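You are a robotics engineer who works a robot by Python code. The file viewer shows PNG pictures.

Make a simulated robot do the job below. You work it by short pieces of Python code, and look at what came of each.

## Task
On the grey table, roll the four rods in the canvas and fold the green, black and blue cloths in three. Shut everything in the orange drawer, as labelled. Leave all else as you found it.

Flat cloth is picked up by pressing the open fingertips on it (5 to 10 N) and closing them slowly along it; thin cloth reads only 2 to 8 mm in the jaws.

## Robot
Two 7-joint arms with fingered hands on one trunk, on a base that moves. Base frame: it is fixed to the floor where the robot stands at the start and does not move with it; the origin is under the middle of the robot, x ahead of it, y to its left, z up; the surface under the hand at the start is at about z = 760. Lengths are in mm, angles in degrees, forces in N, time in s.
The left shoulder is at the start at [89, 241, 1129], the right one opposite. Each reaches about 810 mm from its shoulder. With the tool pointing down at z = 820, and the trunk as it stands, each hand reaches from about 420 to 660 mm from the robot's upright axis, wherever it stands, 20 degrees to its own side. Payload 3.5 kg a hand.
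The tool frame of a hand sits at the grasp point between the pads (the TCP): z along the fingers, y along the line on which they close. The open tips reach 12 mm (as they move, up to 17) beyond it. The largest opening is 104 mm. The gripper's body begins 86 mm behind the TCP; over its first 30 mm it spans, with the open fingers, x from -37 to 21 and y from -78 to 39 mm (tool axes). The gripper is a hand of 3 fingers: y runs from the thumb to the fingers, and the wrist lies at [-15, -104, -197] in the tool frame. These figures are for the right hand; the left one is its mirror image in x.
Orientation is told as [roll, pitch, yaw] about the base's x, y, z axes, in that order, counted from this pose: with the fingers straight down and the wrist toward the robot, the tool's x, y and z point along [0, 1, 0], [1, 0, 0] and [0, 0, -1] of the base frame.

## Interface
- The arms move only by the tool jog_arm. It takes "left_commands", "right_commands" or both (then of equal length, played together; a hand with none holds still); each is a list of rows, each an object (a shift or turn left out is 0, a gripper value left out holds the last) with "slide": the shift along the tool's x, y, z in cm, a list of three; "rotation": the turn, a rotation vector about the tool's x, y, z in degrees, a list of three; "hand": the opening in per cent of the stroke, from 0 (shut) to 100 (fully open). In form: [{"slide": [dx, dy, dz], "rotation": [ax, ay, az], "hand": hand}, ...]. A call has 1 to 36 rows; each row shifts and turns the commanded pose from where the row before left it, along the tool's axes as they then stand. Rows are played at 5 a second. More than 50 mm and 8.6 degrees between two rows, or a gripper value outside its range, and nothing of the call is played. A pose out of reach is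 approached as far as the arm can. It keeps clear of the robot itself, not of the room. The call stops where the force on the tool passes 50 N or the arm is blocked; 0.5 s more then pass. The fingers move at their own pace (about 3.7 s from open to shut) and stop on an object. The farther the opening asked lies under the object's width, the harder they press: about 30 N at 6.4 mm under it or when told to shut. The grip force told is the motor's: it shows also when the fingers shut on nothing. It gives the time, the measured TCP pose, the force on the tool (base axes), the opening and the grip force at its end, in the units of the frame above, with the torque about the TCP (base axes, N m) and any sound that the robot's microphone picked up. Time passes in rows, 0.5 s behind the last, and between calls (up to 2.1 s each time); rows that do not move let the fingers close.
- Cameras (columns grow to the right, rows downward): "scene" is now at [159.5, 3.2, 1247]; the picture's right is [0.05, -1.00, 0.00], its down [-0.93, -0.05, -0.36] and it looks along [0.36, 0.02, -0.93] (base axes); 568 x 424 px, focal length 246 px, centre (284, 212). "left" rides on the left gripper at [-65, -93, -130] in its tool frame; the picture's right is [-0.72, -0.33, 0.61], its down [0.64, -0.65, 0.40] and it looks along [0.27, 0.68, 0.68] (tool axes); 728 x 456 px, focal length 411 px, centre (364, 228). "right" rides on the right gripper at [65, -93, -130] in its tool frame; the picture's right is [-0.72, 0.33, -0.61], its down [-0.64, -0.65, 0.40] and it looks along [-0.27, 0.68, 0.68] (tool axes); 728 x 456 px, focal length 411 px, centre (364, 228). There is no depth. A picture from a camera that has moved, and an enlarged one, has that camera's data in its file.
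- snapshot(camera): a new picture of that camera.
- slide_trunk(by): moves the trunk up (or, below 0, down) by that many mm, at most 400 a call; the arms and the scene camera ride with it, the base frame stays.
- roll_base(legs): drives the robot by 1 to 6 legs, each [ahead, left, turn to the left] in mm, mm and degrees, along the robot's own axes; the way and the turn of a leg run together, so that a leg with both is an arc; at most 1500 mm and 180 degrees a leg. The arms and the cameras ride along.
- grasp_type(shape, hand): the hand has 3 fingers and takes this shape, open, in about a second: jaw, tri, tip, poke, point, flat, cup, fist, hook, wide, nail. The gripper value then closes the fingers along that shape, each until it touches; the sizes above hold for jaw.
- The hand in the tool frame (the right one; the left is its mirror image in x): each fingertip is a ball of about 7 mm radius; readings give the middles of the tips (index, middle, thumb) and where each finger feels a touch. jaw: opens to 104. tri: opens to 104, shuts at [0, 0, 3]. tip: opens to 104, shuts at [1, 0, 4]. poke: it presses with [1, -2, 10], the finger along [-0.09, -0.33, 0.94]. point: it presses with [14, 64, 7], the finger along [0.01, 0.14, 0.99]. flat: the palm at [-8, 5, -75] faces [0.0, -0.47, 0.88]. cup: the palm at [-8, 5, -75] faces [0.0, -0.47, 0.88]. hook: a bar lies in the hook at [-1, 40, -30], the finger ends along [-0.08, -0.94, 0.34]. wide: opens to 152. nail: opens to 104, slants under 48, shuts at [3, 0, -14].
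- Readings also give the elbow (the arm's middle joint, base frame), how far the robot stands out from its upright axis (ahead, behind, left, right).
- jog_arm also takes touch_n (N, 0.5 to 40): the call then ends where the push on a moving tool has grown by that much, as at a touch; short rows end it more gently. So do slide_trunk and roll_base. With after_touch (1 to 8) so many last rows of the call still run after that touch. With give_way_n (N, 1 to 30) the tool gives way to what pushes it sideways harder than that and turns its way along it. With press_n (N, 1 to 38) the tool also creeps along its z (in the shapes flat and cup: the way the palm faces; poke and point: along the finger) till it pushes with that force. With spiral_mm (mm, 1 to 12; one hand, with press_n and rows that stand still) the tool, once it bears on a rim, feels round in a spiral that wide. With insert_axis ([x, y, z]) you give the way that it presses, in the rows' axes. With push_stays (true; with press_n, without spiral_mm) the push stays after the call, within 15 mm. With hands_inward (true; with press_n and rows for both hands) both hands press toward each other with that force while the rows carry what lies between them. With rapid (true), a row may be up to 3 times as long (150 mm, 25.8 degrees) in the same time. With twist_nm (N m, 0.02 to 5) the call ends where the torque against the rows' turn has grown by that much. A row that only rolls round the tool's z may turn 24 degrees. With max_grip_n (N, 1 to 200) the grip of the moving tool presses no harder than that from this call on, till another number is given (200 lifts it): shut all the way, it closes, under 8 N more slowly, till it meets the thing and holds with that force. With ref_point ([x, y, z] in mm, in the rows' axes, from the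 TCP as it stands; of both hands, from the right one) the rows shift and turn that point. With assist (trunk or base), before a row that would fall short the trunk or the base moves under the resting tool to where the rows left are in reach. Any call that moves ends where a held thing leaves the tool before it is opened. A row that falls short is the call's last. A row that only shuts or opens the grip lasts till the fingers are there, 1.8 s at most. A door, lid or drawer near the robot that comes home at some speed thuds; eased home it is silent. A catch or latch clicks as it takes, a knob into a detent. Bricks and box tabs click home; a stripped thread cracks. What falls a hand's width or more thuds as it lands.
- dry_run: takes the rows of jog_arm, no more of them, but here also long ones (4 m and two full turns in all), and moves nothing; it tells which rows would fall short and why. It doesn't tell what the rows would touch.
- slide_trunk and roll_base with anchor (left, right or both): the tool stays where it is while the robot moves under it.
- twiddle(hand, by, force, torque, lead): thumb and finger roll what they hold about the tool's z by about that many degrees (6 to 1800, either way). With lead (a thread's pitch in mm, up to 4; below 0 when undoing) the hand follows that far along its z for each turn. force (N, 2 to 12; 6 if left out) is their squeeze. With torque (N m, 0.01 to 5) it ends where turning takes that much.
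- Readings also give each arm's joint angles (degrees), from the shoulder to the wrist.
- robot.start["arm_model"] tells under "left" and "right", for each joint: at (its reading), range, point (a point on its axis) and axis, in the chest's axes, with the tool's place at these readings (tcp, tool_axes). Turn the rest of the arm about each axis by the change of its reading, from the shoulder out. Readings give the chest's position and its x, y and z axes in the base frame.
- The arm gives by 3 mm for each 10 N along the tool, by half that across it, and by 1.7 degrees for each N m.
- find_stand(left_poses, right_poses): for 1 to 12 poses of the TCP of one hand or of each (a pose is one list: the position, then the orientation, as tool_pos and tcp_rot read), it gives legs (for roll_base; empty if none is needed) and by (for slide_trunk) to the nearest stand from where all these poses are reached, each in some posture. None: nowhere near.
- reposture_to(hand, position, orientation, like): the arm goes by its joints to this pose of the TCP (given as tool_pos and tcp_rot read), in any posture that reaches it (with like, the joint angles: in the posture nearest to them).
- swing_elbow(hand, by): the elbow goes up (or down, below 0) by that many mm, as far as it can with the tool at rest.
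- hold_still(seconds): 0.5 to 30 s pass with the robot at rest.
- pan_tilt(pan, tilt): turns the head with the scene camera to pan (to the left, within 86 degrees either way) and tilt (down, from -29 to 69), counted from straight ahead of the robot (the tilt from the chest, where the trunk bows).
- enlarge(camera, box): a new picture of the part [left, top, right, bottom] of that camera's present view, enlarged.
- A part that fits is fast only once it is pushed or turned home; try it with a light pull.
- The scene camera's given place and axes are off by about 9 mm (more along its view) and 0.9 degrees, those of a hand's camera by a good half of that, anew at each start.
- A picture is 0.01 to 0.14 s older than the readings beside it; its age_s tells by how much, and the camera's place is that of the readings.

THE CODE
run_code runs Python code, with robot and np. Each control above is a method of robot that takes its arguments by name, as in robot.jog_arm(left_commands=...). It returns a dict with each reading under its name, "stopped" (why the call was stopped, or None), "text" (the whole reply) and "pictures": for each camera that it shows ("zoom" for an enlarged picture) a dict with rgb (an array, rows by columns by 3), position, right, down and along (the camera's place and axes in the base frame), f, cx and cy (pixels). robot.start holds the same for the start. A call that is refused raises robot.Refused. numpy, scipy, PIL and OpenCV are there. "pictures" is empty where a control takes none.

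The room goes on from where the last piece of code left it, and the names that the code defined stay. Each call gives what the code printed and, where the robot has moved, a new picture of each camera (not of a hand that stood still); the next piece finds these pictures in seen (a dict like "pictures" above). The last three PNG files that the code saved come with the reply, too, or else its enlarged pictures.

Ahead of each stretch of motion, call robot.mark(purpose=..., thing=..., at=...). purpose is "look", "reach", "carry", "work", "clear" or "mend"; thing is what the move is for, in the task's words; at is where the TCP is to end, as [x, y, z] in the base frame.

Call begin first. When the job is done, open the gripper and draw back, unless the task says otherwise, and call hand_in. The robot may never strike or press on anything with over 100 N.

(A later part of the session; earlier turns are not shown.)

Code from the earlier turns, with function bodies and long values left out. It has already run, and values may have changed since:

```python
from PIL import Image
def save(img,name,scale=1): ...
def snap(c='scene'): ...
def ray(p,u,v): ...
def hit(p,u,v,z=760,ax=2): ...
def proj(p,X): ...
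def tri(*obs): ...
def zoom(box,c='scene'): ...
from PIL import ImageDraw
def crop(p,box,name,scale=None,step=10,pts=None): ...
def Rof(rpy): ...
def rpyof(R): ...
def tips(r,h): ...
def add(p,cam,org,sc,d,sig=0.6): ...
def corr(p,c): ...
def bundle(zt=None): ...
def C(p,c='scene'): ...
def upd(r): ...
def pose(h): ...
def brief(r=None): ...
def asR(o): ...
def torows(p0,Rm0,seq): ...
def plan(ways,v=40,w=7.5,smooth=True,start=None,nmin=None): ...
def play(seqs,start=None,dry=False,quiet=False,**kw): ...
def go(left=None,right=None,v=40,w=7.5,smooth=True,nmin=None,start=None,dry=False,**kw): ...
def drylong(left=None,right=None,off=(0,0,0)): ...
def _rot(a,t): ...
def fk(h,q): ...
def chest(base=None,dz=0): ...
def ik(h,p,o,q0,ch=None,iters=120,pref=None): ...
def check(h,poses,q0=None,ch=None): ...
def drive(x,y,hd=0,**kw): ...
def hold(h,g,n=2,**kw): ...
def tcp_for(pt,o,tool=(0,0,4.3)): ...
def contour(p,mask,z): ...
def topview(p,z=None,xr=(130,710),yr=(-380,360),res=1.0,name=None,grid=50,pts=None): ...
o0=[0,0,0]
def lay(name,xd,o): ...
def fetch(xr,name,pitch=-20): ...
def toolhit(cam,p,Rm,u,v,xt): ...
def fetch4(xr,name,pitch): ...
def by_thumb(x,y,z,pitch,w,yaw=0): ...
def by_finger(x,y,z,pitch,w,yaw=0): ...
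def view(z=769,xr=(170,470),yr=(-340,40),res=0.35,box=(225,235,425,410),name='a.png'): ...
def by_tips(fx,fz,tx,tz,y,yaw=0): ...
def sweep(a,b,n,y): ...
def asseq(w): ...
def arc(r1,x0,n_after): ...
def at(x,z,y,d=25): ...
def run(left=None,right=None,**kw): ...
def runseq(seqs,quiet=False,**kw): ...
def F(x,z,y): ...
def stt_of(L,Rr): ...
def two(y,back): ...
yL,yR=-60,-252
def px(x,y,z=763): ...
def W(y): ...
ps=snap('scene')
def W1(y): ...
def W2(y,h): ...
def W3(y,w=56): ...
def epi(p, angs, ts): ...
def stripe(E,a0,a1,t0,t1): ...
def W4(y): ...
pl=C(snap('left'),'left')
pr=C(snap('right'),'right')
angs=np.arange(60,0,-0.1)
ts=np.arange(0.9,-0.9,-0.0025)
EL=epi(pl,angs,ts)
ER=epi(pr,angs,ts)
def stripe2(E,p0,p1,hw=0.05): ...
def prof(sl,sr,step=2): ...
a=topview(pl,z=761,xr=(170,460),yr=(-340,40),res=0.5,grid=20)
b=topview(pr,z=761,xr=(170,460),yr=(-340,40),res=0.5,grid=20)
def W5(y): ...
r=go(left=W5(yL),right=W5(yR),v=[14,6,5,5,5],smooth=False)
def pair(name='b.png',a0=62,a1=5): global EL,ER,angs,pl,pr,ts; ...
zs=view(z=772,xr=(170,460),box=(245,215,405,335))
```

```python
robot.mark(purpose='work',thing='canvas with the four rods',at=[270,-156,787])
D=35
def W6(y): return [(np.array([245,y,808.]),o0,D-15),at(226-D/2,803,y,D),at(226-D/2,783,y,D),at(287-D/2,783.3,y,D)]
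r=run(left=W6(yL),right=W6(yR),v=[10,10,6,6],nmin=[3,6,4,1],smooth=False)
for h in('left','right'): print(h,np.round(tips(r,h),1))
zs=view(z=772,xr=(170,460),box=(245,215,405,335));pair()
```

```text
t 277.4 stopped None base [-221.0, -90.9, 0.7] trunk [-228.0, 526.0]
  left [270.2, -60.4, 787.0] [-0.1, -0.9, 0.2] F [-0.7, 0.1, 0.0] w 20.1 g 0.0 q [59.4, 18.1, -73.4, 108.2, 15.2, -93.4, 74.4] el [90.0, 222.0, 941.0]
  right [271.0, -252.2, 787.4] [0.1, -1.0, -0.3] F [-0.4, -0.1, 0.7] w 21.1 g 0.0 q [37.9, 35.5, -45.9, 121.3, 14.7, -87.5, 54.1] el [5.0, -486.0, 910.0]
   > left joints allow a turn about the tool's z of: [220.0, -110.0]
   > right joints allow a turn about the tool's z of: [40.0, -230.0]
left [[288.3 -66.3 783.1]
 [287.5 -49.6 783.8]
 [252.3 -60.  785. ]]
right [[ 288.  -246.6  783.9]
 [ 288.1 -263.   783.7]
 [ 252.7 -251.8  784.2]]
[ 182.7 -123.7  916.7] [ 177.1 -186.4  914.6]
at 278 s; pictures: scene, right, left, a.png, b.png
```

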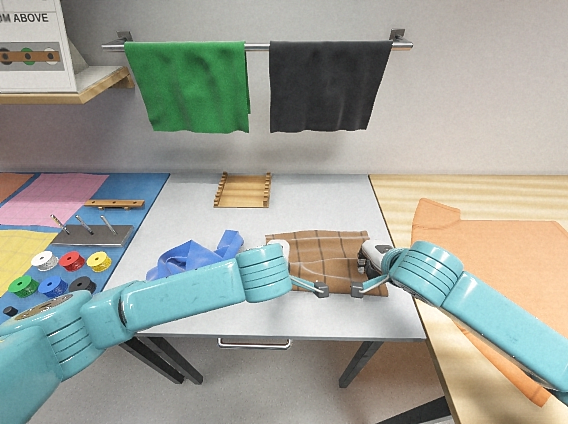

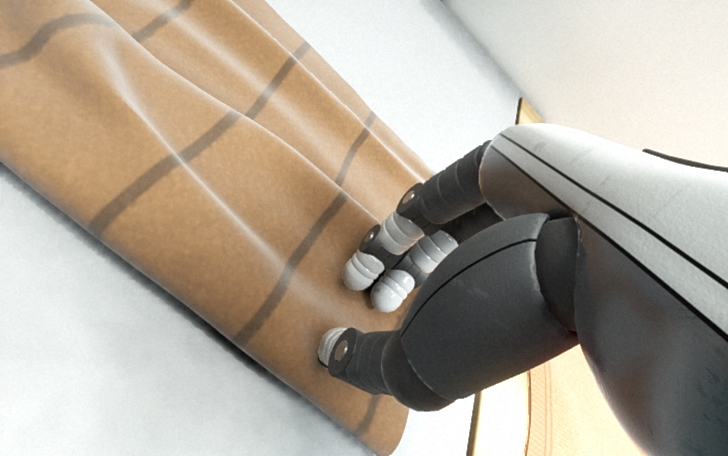

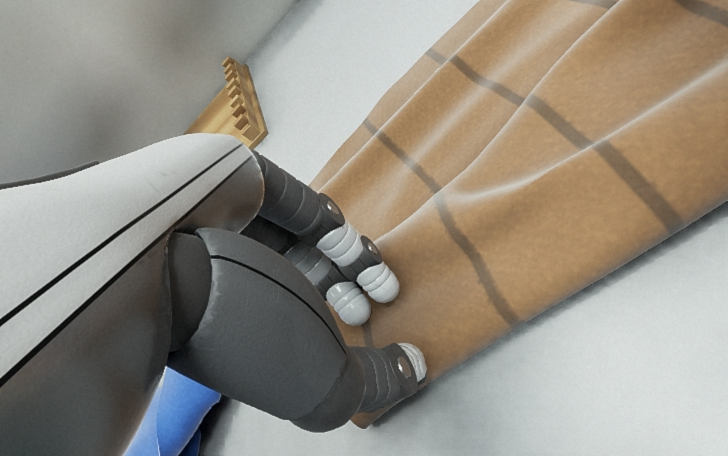

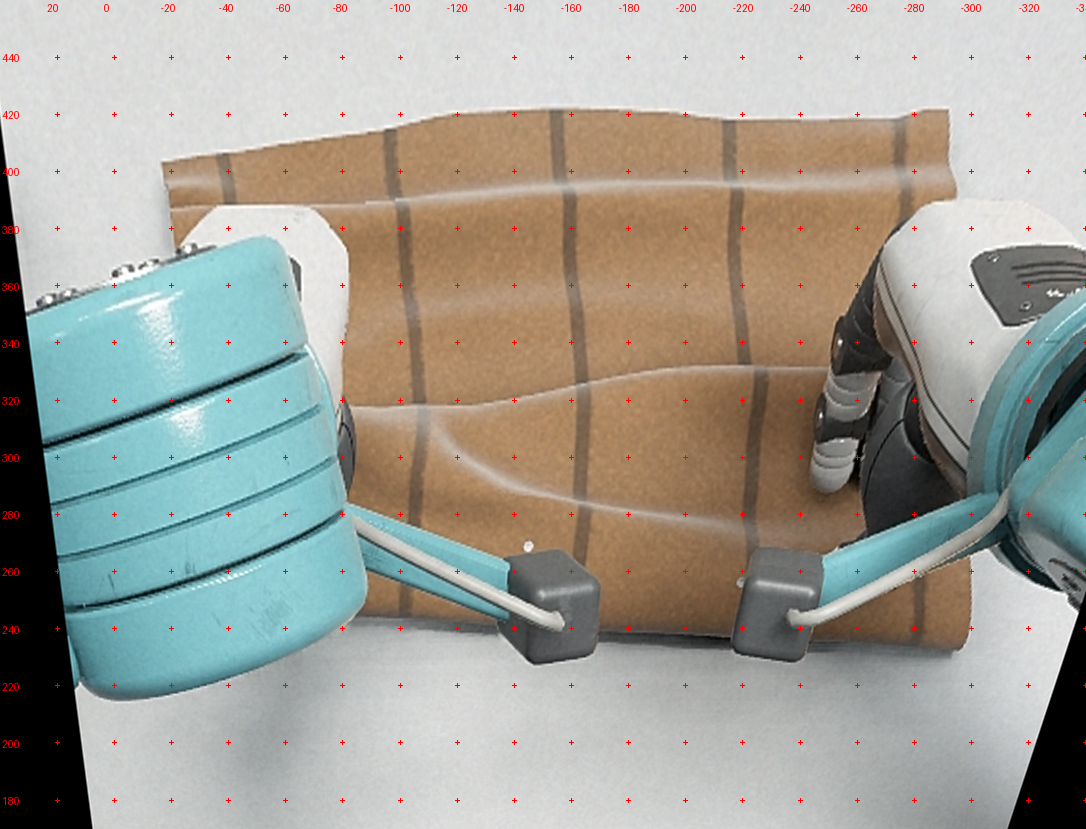

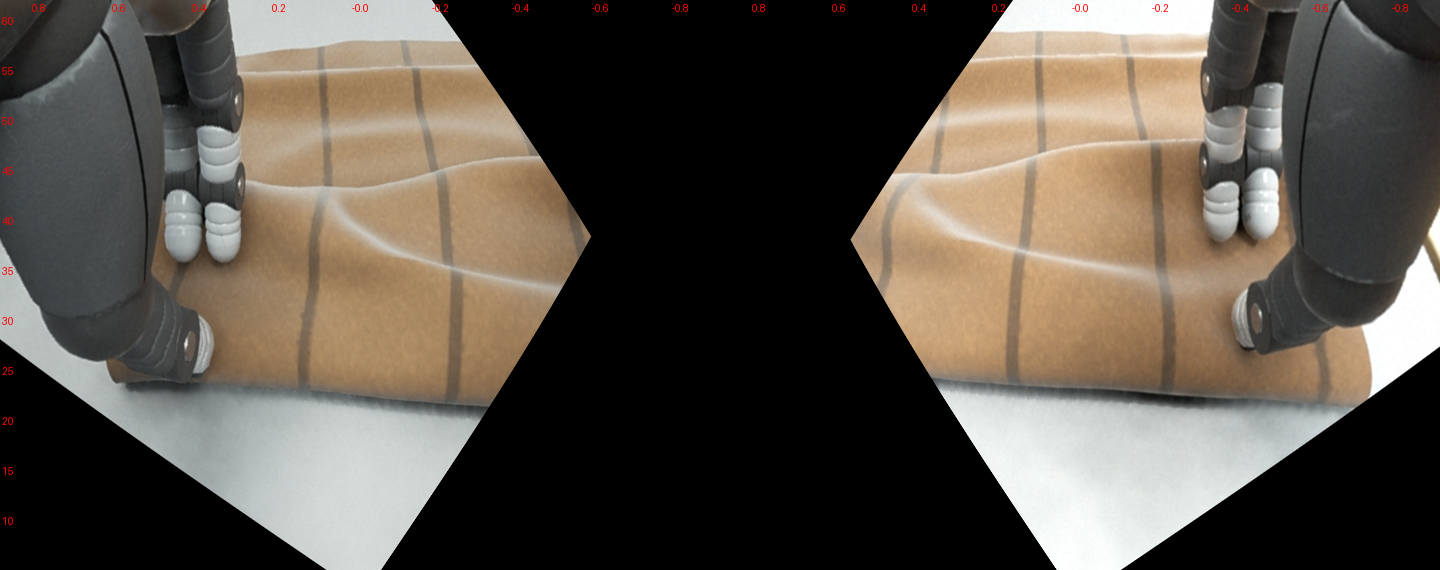

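```python
prof(stripe2(EL,(22.5,-0.235),(44.5,-0.205)),stripe2(ER,(24.3,0.17),(46,0.125)))
print()
prof(stripe2(EL,(24,0.135),(43,0.10),0.06),stripe2(ER,(33,0.49),(44.5,0.43)))
z1=zoom([255,235,400,310]);Image.fromarray(z1['rgb']).resize((1136,848),Image.BICUBIC).save('a.png')
```

```text
[ 243.8 -159.8  772.9] [ 245.9 -159.8  774.9] [ 248.1 -159.9  776.4] [ 250.4 -160.1  778. ] [ 252.9 -160.3  779. ] [ 255.4 -160.4  780. ] [ 258.  -160.7  780.9] [ 260.5 -160.8  782. ] [ 262.8 -161.   783.4] [ 265.7 -161.2  784. ] [ 268.2 -161.6  785. ] [ 271.2 -161.8  785.5] [ 278.1 -162.6  780.5] [ 285.3 -161.8  775.5] [ 289.3 -162.1  775.3] [ 293.1 -162.1  775.4] [ 296.6 -162.4  776. ] [ 300.5 -162.5  776.3] [ 303.9 -162.6  777.2] [ 307.7 -162.6  777.9] [ 311.5 -162.8  778.6] [ 316.3 -162.8  778.4] 

[ 251.1 -100.1  766.8] [253.9 -99.8 767.5] [ 256.  -100.3  769.7] [ 258.4 -100.5  771.4] [ 260.2 -101.2  774.1] [ 261.7 -102.2  777.2] [ 263.6 -102.6  779.5] [ 264.2 -104.   783.7] [ 266.7 -104.8  784.9] [ 276.2 -103.7  775.5] [ 278.6 -103.8  777.2] [ 280.6 -103.9  779.5] [ 282.2 -104.2  782.2] [ 284.9 -104.1  783.6] [ 288.3 -104.2  784. ] [ 291.2 -104.9  785.1] [ 295.6 -105.1  784.6] [ 297.7 -106.   786.7] [ 291.3 -108.4  798.2]
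at 278 s; pictures: a.png
```

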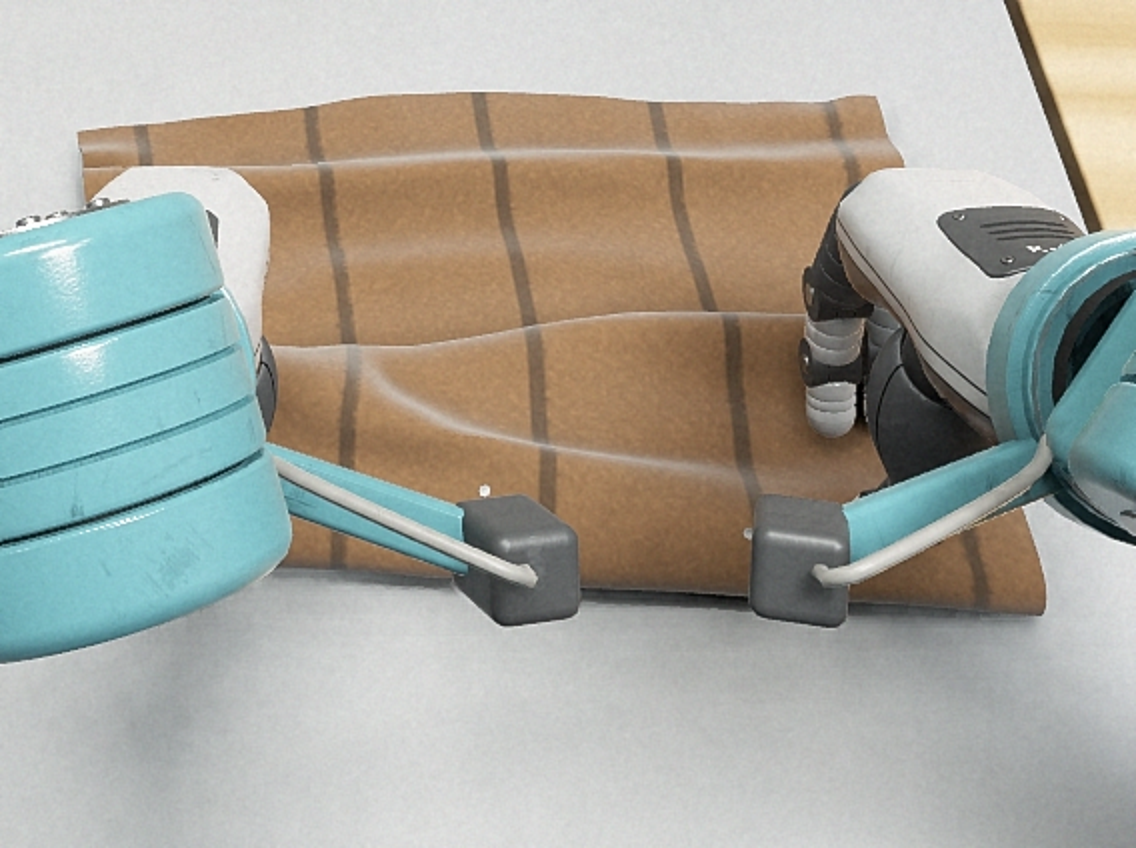

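```python
robot.mark(purpose='mend',thing='canvas with the four rods',at=[203,-156,787])
def W7(y): return [at(273,799,y,D),at(312,799,y,D),at(316,783,y,D),at(240,782.7,y,D),at(203,782.5,y,D)]
r=run(left=W7(yL),right=W7(yR),v=[10,20,7,8,7],smooth=False)
for h in('left','right'): print(h,np.round(tips(r,h),1))
zs=view(z=772,xr=(150,460),box=(245,215,415,345));pair()
```

```text
t 282.2 stopped None base [-221.0, -90.9, 0.7] trunk [-228.0, 526.0]
  left [202.9, -59.3, 786.7] [0.2, -1.2, -0.2] F [1.1, 0.2, 2.6] w 19.4 g 0.1 q [55.0, 19.6, -77.5, 120.7, 10.1, -102.2, 79.6] el [72.0, 229.0, 924.0]
  right [202.6, -252.7, 785.7] [0.1, -1.0, 0.2] F [0.3, 0.1, 0.3] w 14.8 g 0.8 q [29.5, 39.9, -47.5, 134.6, 9.3, -91.8, 58.9] el [-33.0, -505.0, 905.0]
   > left joints allow a turn about the tool's z of: [250.0, -20.0]
   > right joints allow a turn about the tool's z of: [30.0, -260.0]
left [[221.  -65.3 782.9]
 [220.3 -48.6 783.6]
 [185.  -58.7 784.6]]
right [[ 214.9 -246.4  783.4]
 [ 215.7 -263.7  782.7]
 [ 187.8 -253.   782.2]]
[ 114.7 -122.5  915.6] [ 108.3 -187.7  912.9]
at 282 s; pictures: scene, right, left, a.png, b.png
```

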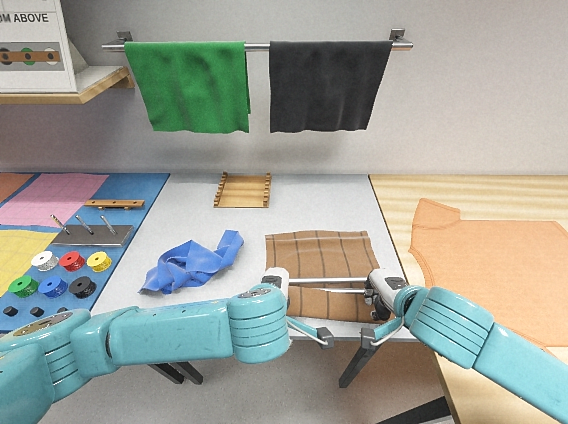

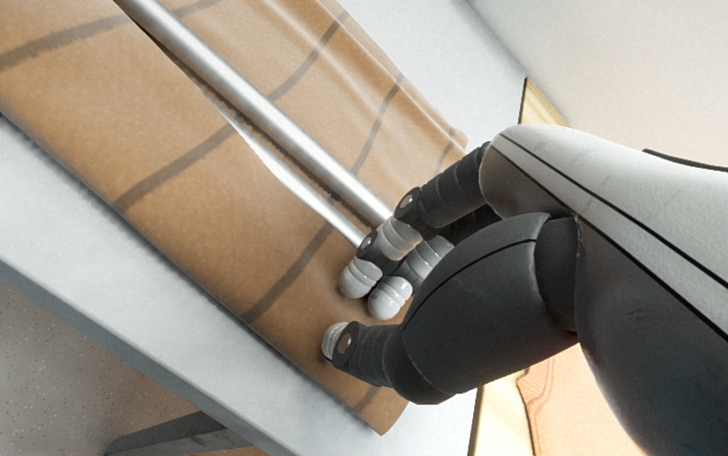

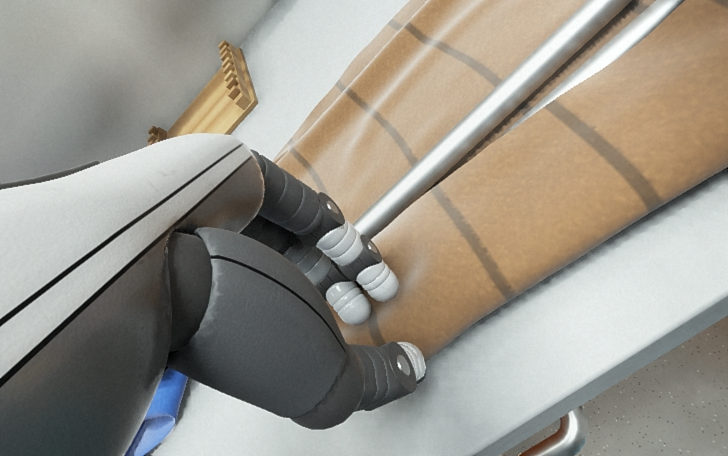

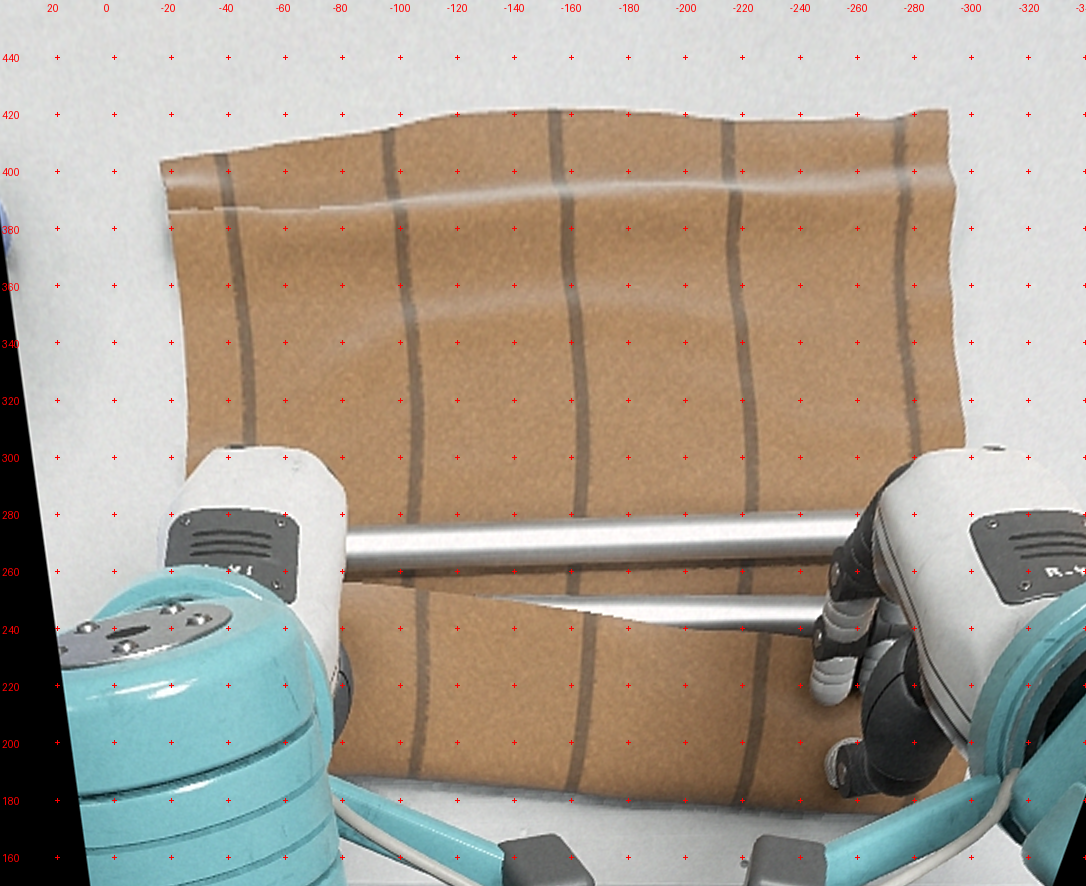

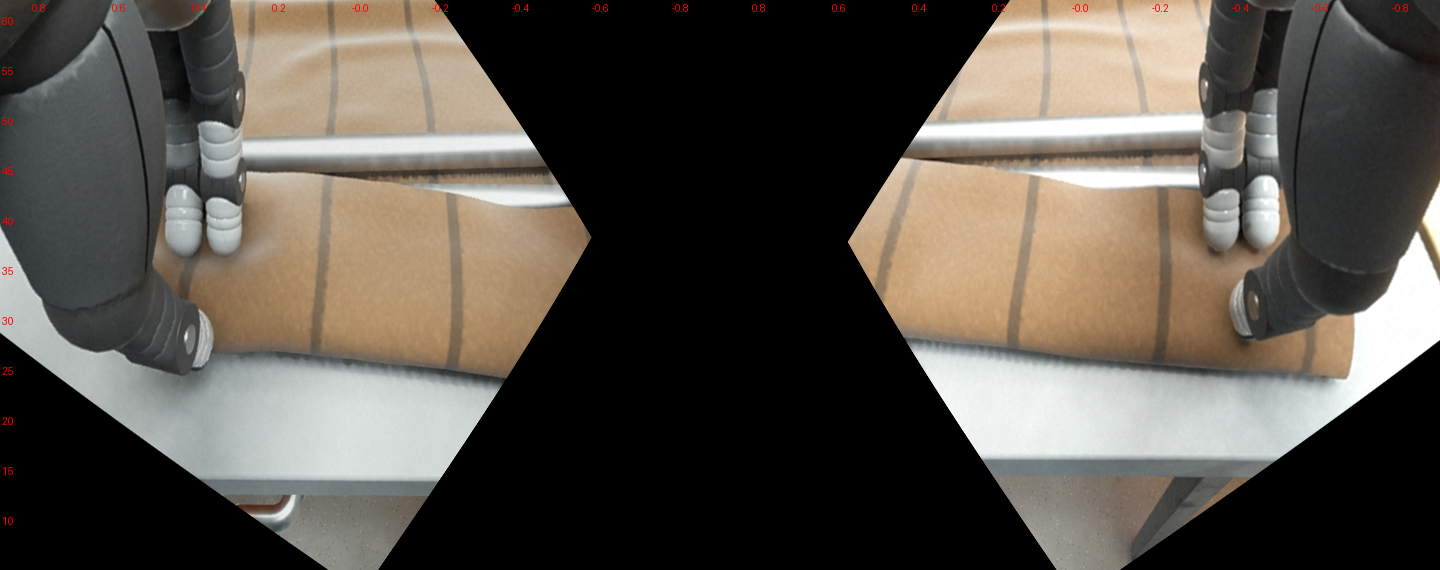

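```python
robot.mark(purpose='reach',thing='far end of the canvas',at=[380,-156,790])
Lw=[at(187,782.3,yL,35),at(187,800,yL,35),at(280,815,yL,70),at(375,787,yL,70)]
Rw=[at(213,782.3,yR,30),at(213,800,yR,30),at(290,815,yR,70),at(384,787,yR,70)]
go(left=Lw,right=Rw,v=[6,10,35,25],dry=True)
for p in (0,-20,-40):
    drylong(left=[([300,yL,815],[0,p/2,0]),([200,yL,795],[0,p,0])],right=[([300,yR,815],[0,p/2,0]),([200,yR,795],[0,p,0])])
drylong(left=[([405,yL,772],o0)],right=[([414,yR,772],o0)])
```

```text
12 rows: every row is in reach
left fingertips at the last pose, as now bent (base frame): [[392.0, -66.0, 785.0], [392.0, -49.0, 785.0], [357.0, -60.0, 786.0]]
right fingertips at the last pose, as now bent (base frame): [[396.0, -246.0, 787.0], [397.0, -263.0, 787.0], [369.0, -252.0, 787.0]]
every row is in reach
left fingertips at the last pose, as now bent (base frame): [[217.0, -66.0, 790.0], [217.0, -49.0, 790.0], [182.0, -60.0, 791.0]]
right fingertips at the last pose, as now bent (base frame): [[212.0, -246.0, 791.0], [213.0, -263.0, 792.0], [185.0, -252.0, 791.0]]
every row is in reach
left fingertips at the last pose, as now bent (base frame): [[217.0, -66.0, 796.0], [217.0, -49.0, 796.0], [184.0, -60.0, 785.0]]
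right fingertips at the last pose, as now bent (base frame): [[212.0, -246.0, 796.0], [213.0, -263.0, 796.0], [187.0, -252.0, 787.0]]
every row is in reach
left fingertips at the last pose, as now bent (base frame): [[216.0, -66.0, 802.0], [216.0, -49.0, 802.0], [188.0, -60.0, 780.0]]
right fingertips at the last pose, as now bent (base frame): [[211.0, -246.0, 800.0], [212.0, -263.0, 801.0], [190.0, -252.0, 783.0]]
every row is in reach
left fingertips at the last pose, as now bent (base frame): [[422.0, -66.0, 766.0], [422.0, -49.0, 766.0], [387.0, -60.0, 767.0]]
right fingertips at the last pose, as now bent (base frame): [[426.0, -246.0, 769.0], [427.0, -263.0, 769.0], [399.0, -252.0, 769.0]]
at 282 s; pictures: scene
```

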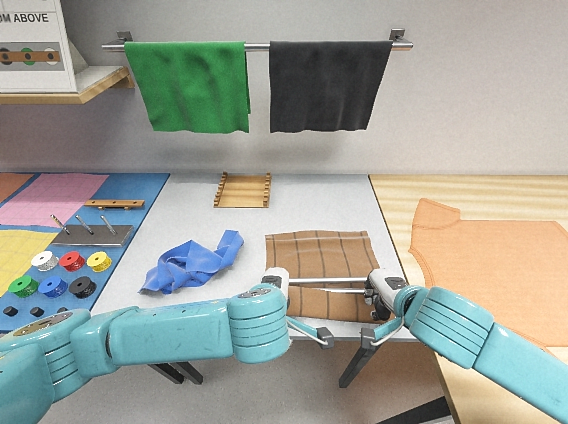

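```python
r=run(left=Lw,right=Rw,v=[6,10,30,25],nmin=[3,2,4,4])
for h in('left','right'): print(h,np.round(tips(r,h),1))
zs=view(z=765,xr=(150,460),box=(245,215,415,345));pair(a0=62,a1=5)
a=topview(pl,z=762,xr=(300,460),yr=(-340,40),res=0.5,grid=20)
b=topview(pr,z=762,xr=(300,460),yr=(-340,40),res=0.5,grid=20)
Image.fromarray(np.hstack([np.array(a),np.array(b)])).save('c.png')
```

```text
t 285.4 stopped None base [-221.0, -90.9, 0.7] trunk [-228.0, 526.0]
  left [375.1, -60.2, 789.1] [0.1, -0.3, 0.2] F [-0.1, 0.1, 0.2] w 52.8 g 0.1 q [66.3, 11.4, -68.5, 82.5, 21.3, -79.3, 63.0] el [117.0, 188.0, 968.0]
  right [384.0, -252.0, 790.8] [-0.3, -0.6, 0.2] F [-0.1, -0.2, 0.3] w 53.8 g 0.2 q [51.3, 26.0, -44.6, 94.0, 20.3, -78.1, 42.7] el [66.0, -441.0, 931.0]
   > left joints allow a turn about the tool's z of: [100.0, -70.0]
   > right joints allow a turn about the tool's z of: [110.0, -110.0]
left [[408.6 -65.1 785.4]
 [409.1 -49.4 785.6]
 [339.2 -59.8 785.4]]
right [[ 418.  -246.1  786.7]
 [ 419.2 -262.3  787.2]
 [ 347.6 -251.4  787.5]]
[ 289.1 -123.9  919.2] [ 290.8 -186.4  918.4]
at 285 s; pictures: scene, right, left, a.png, b.png, c.png
```

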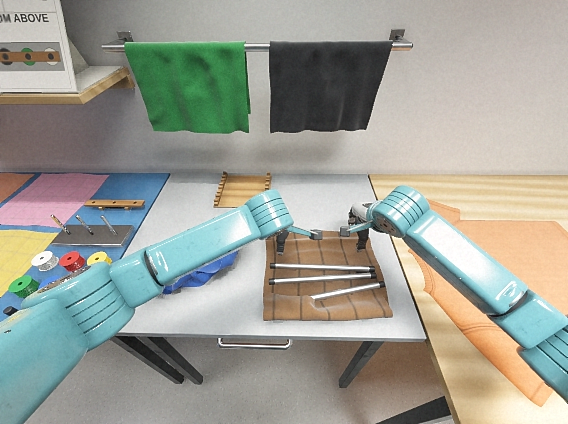

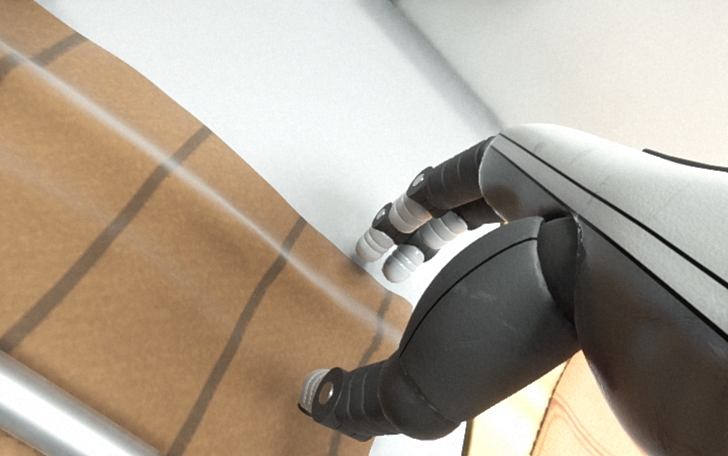

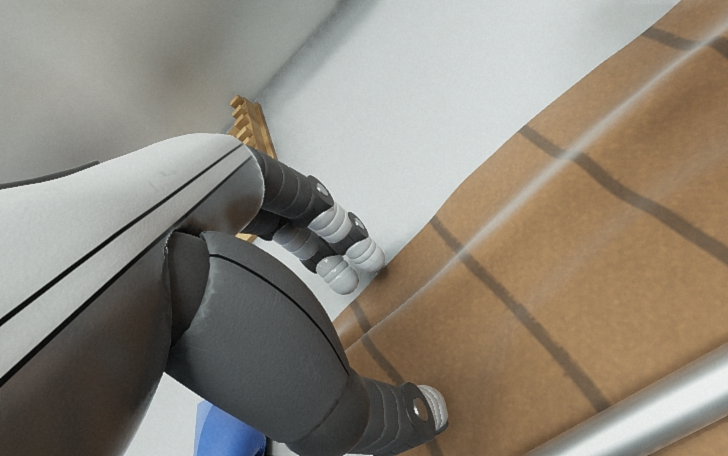

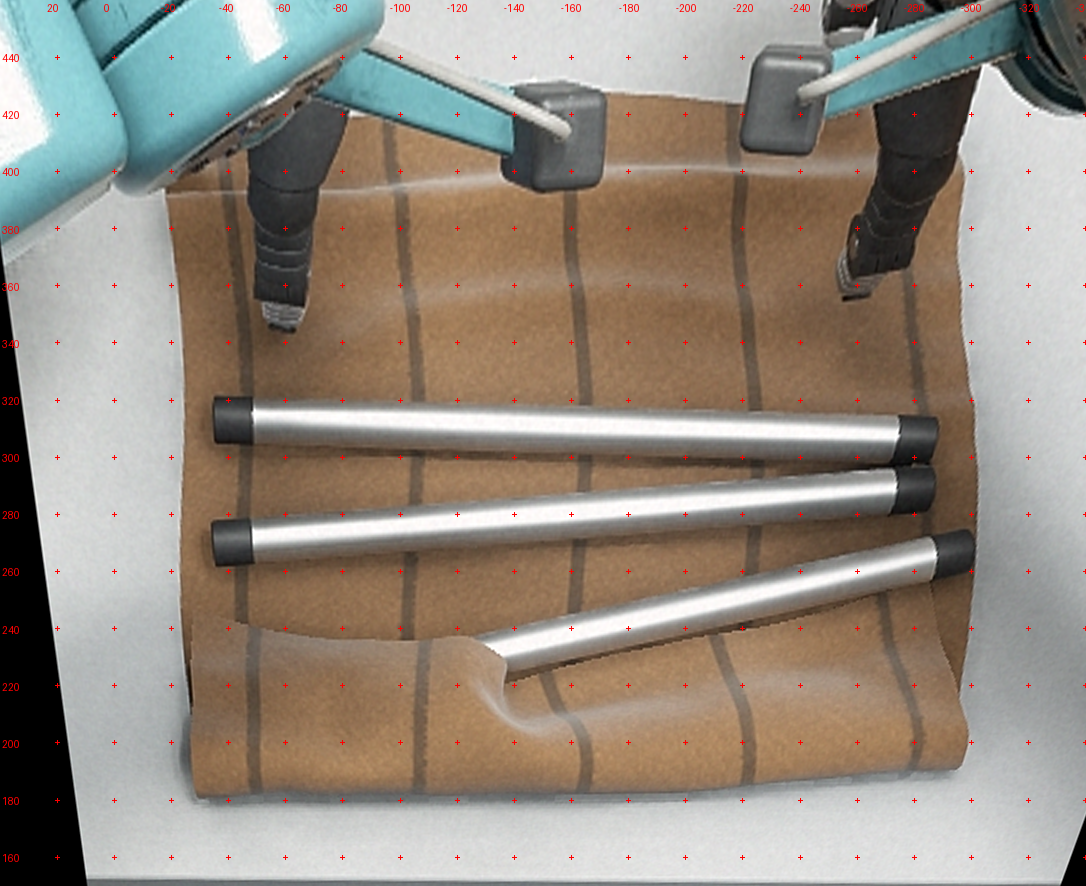

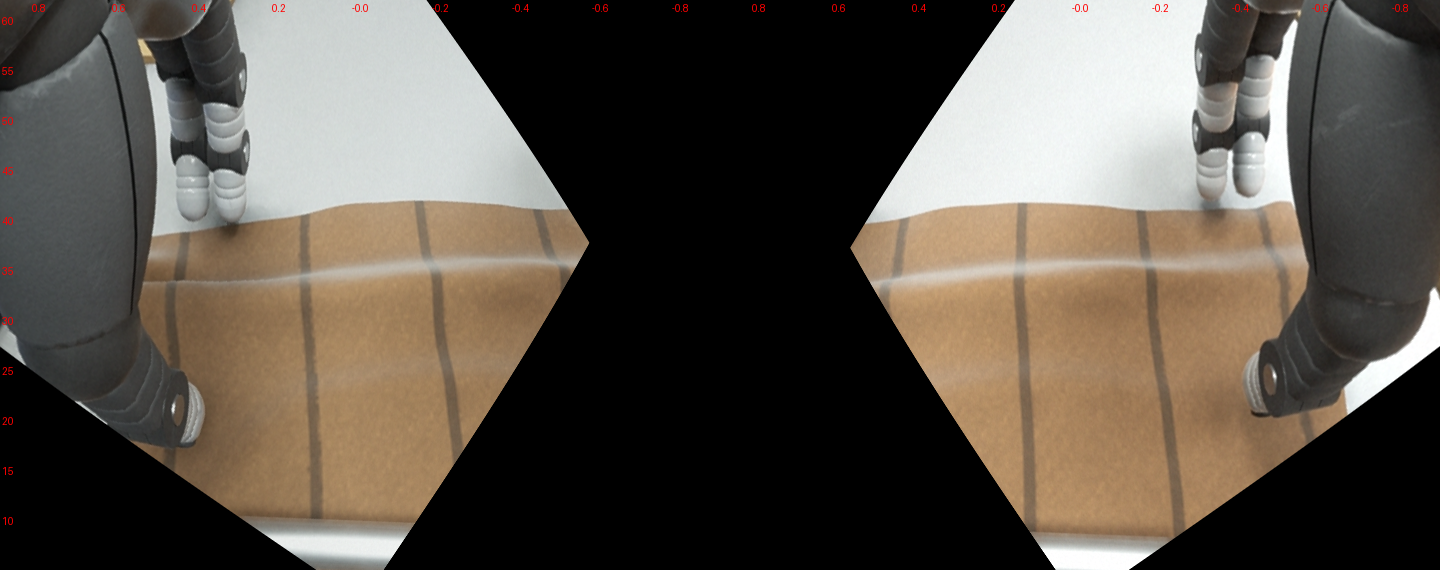

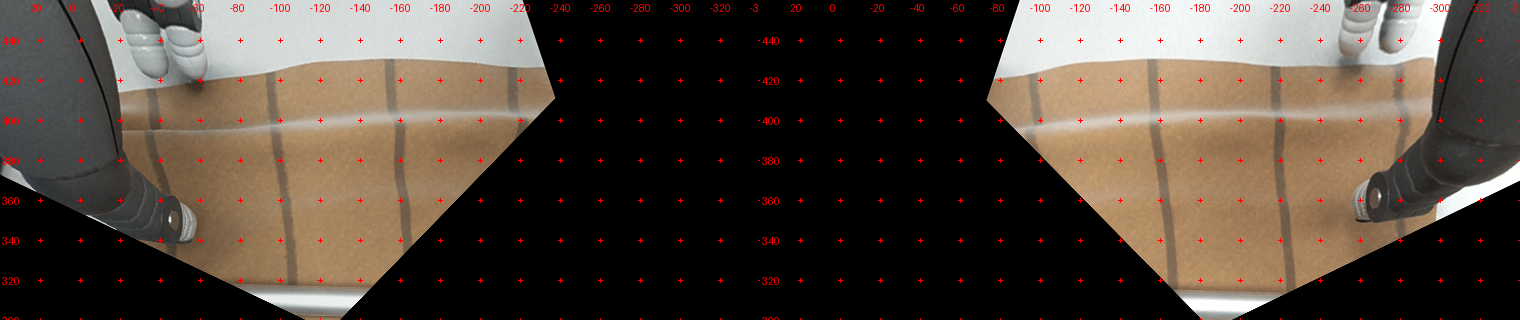

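```python
robot.mark(purpose='mend',thing='skew rod on the canvas',at=[255.5,-252,775])
oy=[0,0,12.7]
r=run(right=[([300,-256,812],[0,0,6],22),([255.5,-252,800],oy,22),([255.5,-252,774.3],oy,22)],v=[30,16,9],nmin=[3,3,3])
print(np.round(tips(r,'right'),1))
r=hold('right',8,2,max_grip_n=6);brief()
zs=view(z=768.5,xr=(150,460),box=(245,215,415,345))
```

```text
t 287.6 stopped None base [-221.0, -90.9, 0.7] trunk [-228.0, 526.0]
  left [374.7, -60.0, 788.8] [0.1, -0.5, 0.3] F [0.2, 0.5, -0.1] w 52.8 g 0.0 q [66.2, 11.6, -68.6, 82.8, 21.1, -79.4, 63.2] el [117.0, 189.0, 968.0]
  right [255.5, -251.5, 776.0] [0.1, -0.4, 12.5] F [-0.9, 0.3, 5.3] w 21.9 g 0.1 q [35.2, 40.3, -45.1, 122.4, 21.4, -78.0, 43.8] el [-11.0, -507.0, 917.0]
   > right_touch: [-, [-11.3, 31.5, 1.6], -]
   > right joints allow a turn about the tool's z of: [50.0, -220.0]
[[ 271.7 -242.2  772.2]
 [ 274.5 -258.7  773.3]
 [ 237.6 -255.7  773.2]]
t 288.8 stopped None base [-221.0, -90.9, 0.7] trunk [-228.0, 526.0]
  left [374.7, -60.0, 788.8] [0.1, -0.5, 0.3] F [-0.1, 0.4, -0.3] w 52.8 g 0.2 q [66.2, 11.6, -68.6, 82.8, 21.1, -79.4, 63.2] el [117.0, 189.0, 968.0]
  right [255.4, -251.5, 775.2] [0.1, -0.3, 12.5] F [-0.2, 0.0, 4.2] w 11.4 g 6.0 q [35.2, 40.3, -45.2, 122.4, 21.4, -77.9, 43.7] el [-11.0, -507.0, 917.0]
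   > left_mean force: [0.03, 0.32, -0.29]
   > right_mean force: [-0.3, 0.28, 4.34]
   > right_touch: [[6.4, 6.0, 4.6], [-11.4, 5.9, 5.3], [0.2, -8.7, 5.4]]
   > right joints allow a turn about the tool's z of: [50.0, -220.0]
at 289 s; pictures: scene, right, a.png
```

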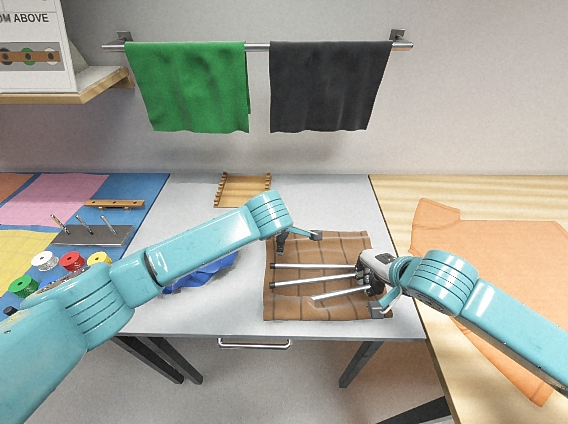

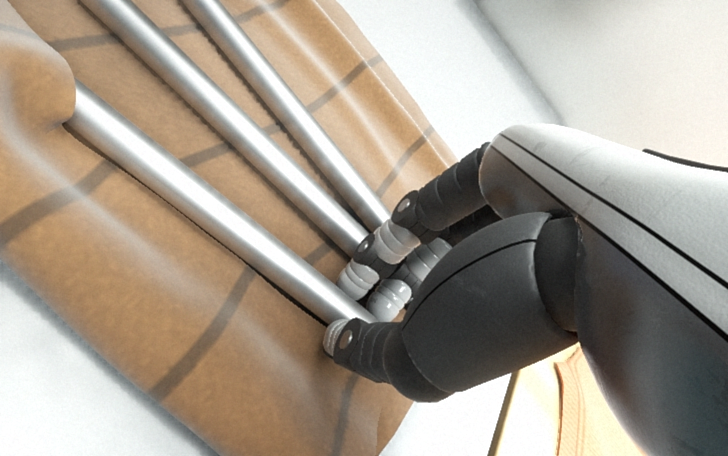

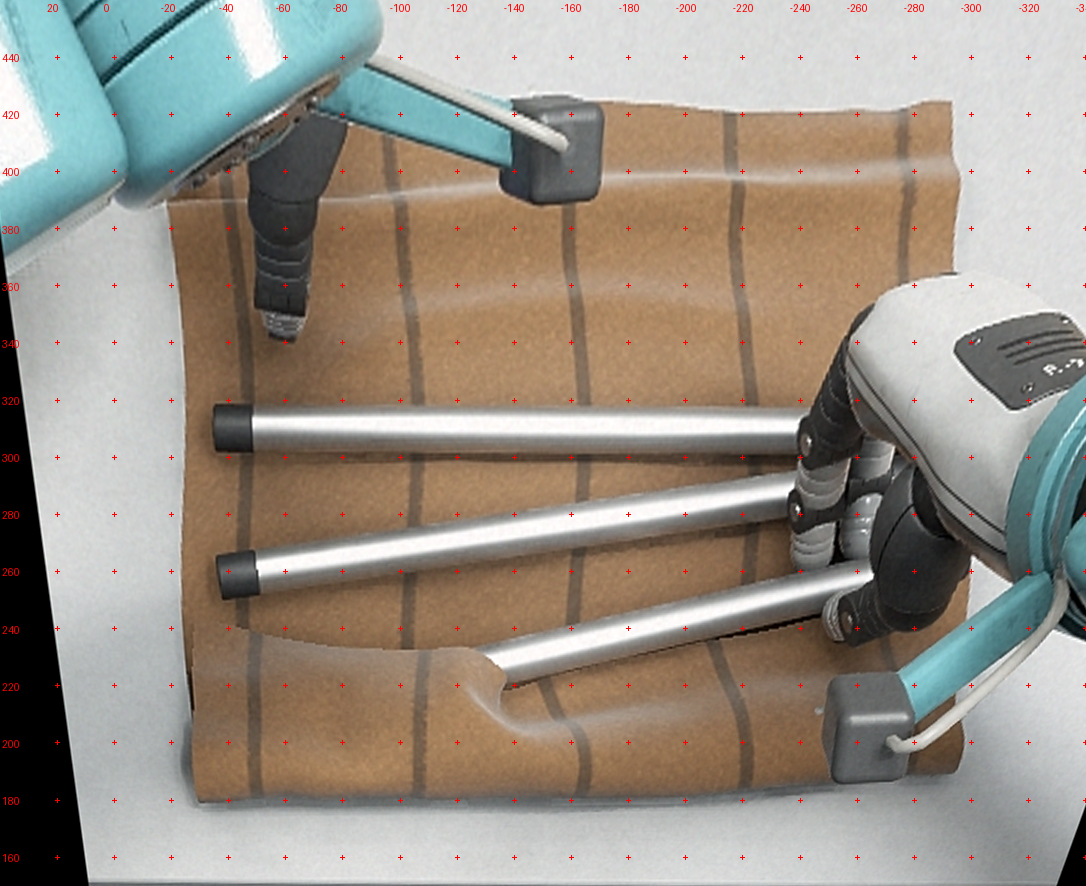

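```python
robot.mark(purpose='mend',thing='skew rod on the canvas',at=[250,-240,776])
st={'right':(np.array([255.5,-252,774.3]),asR(oy))}
r=go(right=[([255.5,-252,777],oy,None),([251,-241,776.5],[0,0,-1.0],None),([251,-241,775.2],[0,0,0],None)],v=[3,3,2],w=2.2,start=st,smooth=False)
zs=view(z=768.5,xr=(150,460),box=(245,215,415,345))
```

```text
t 290.9 stopped None base [-221.0, -90.9, 0.7] trunk [-228.0, 526.0]
  left [374.7, -60.0, 788.8] [0.1, -0.5, 0.3] F [0.0, 0.8, -0.7] w 52.8 g 0.1 q [66.2, 11.6, -68.6, 82.8, 21.1, -79.4, 63.2] el [117.0, 189.0, 968.0]
  right [251.5, -240.0, 777.1] [0.4, -0.2, -0.4] F [1.1, -0.6, 5.1] w 7.8 g 2.7 q [34.4, 33.5, -45.9, 123.2, 11.4, -89.1, 54.5] el [-7.0, -477.0, 898.0]
   > right_touch: [[5.4, 5.0, 6.4], [-12.4, 6.6, 5.6], [-0.8, -8.1, 6.7]]
   > right joints allow a turn about the tool's z of: [40.0, -220.0]
at 291 s; pictures: scene, right, a.png
```

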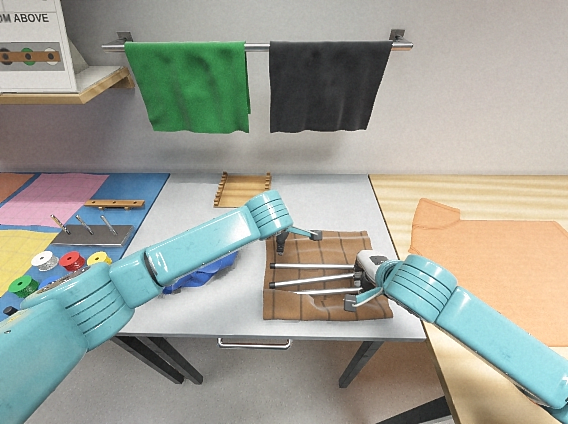

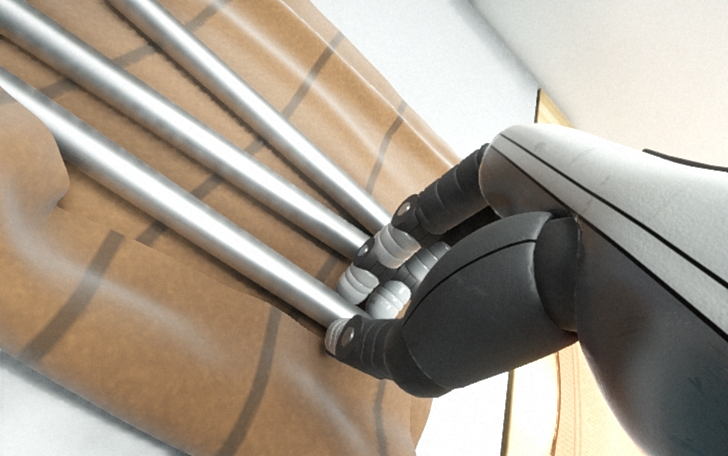

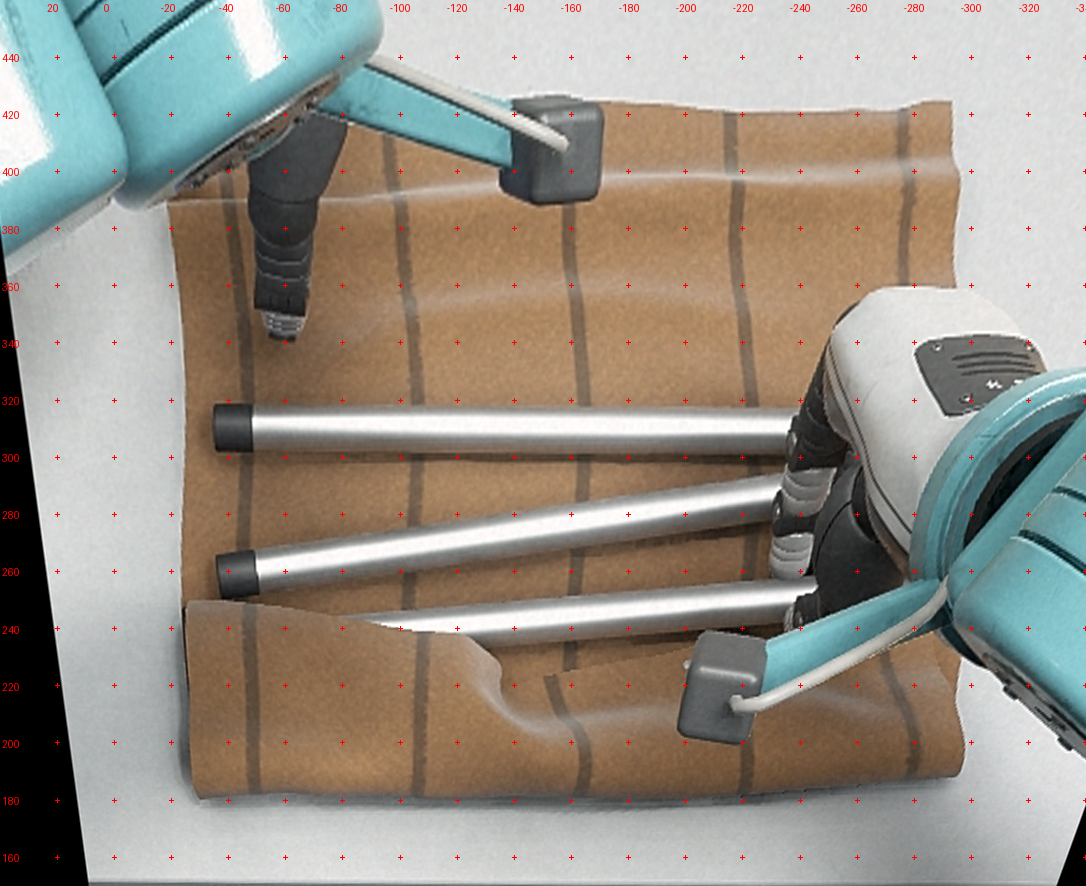

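```python
robot.mark(purpose='mend',thing='three loose rods on the canvas',at=[261,-195,775])
yG=-195
st={'right':(np.array([251,-241,775.2]),asR(o0))}
Wg=[([251,-241,776],o0,22),([254,-238,797],o0,60),by_tips(327,794,231,794,yG),by_tips(327,770.8,231,772.3,yG)]+sweep((327,770.8,231,772.3),(289.5,770.5,232,772),12,yG)
r=go(right=Wg,v=[3,9,12,8]+[5]*12,nmin=[3,3,7,3]+[1]*12,start=st,smooth=False,max_grip_n=4)
print(np.round(tips(r,'right'),1))
zs=view(z=768.5,xr=(150,460),box=(245,215,415,345))
```

```text
t 298.2 stopped None base [-221.0, -90.9, 0.7] trunk [-229.0, 525.0]
  left [374.9, -60.1, 788.6] [0.1, -0.4, 0.3] F [-0.7, 0.2, -0.4] w 52.8 g 0.1 q [66.2, 11.6, -68.6, 82.8, 21.1, -79.4, 63.2] el [117.0, 189.0, 968.0]
  right [261.7, -194.8, 775.6] [0.3, 0.9, -0.4] F [0.5, -0.5, -0.1] w 47.1 g 4.2 q [38.1, 24.6, -49.1, 117.3, 8.5, -92.8, 54.3] el [16.0, -433.0, 887.0]
   > right joints allow a turn about the tool's z of: [50.0, -220.0]
[[ 292.5 -188.9  771. ]
 [ 291.9 -206.2  771.1]
 [ 230.6 -194.   773.2]]
at 298 s; pictures: scene, right, a.png
```

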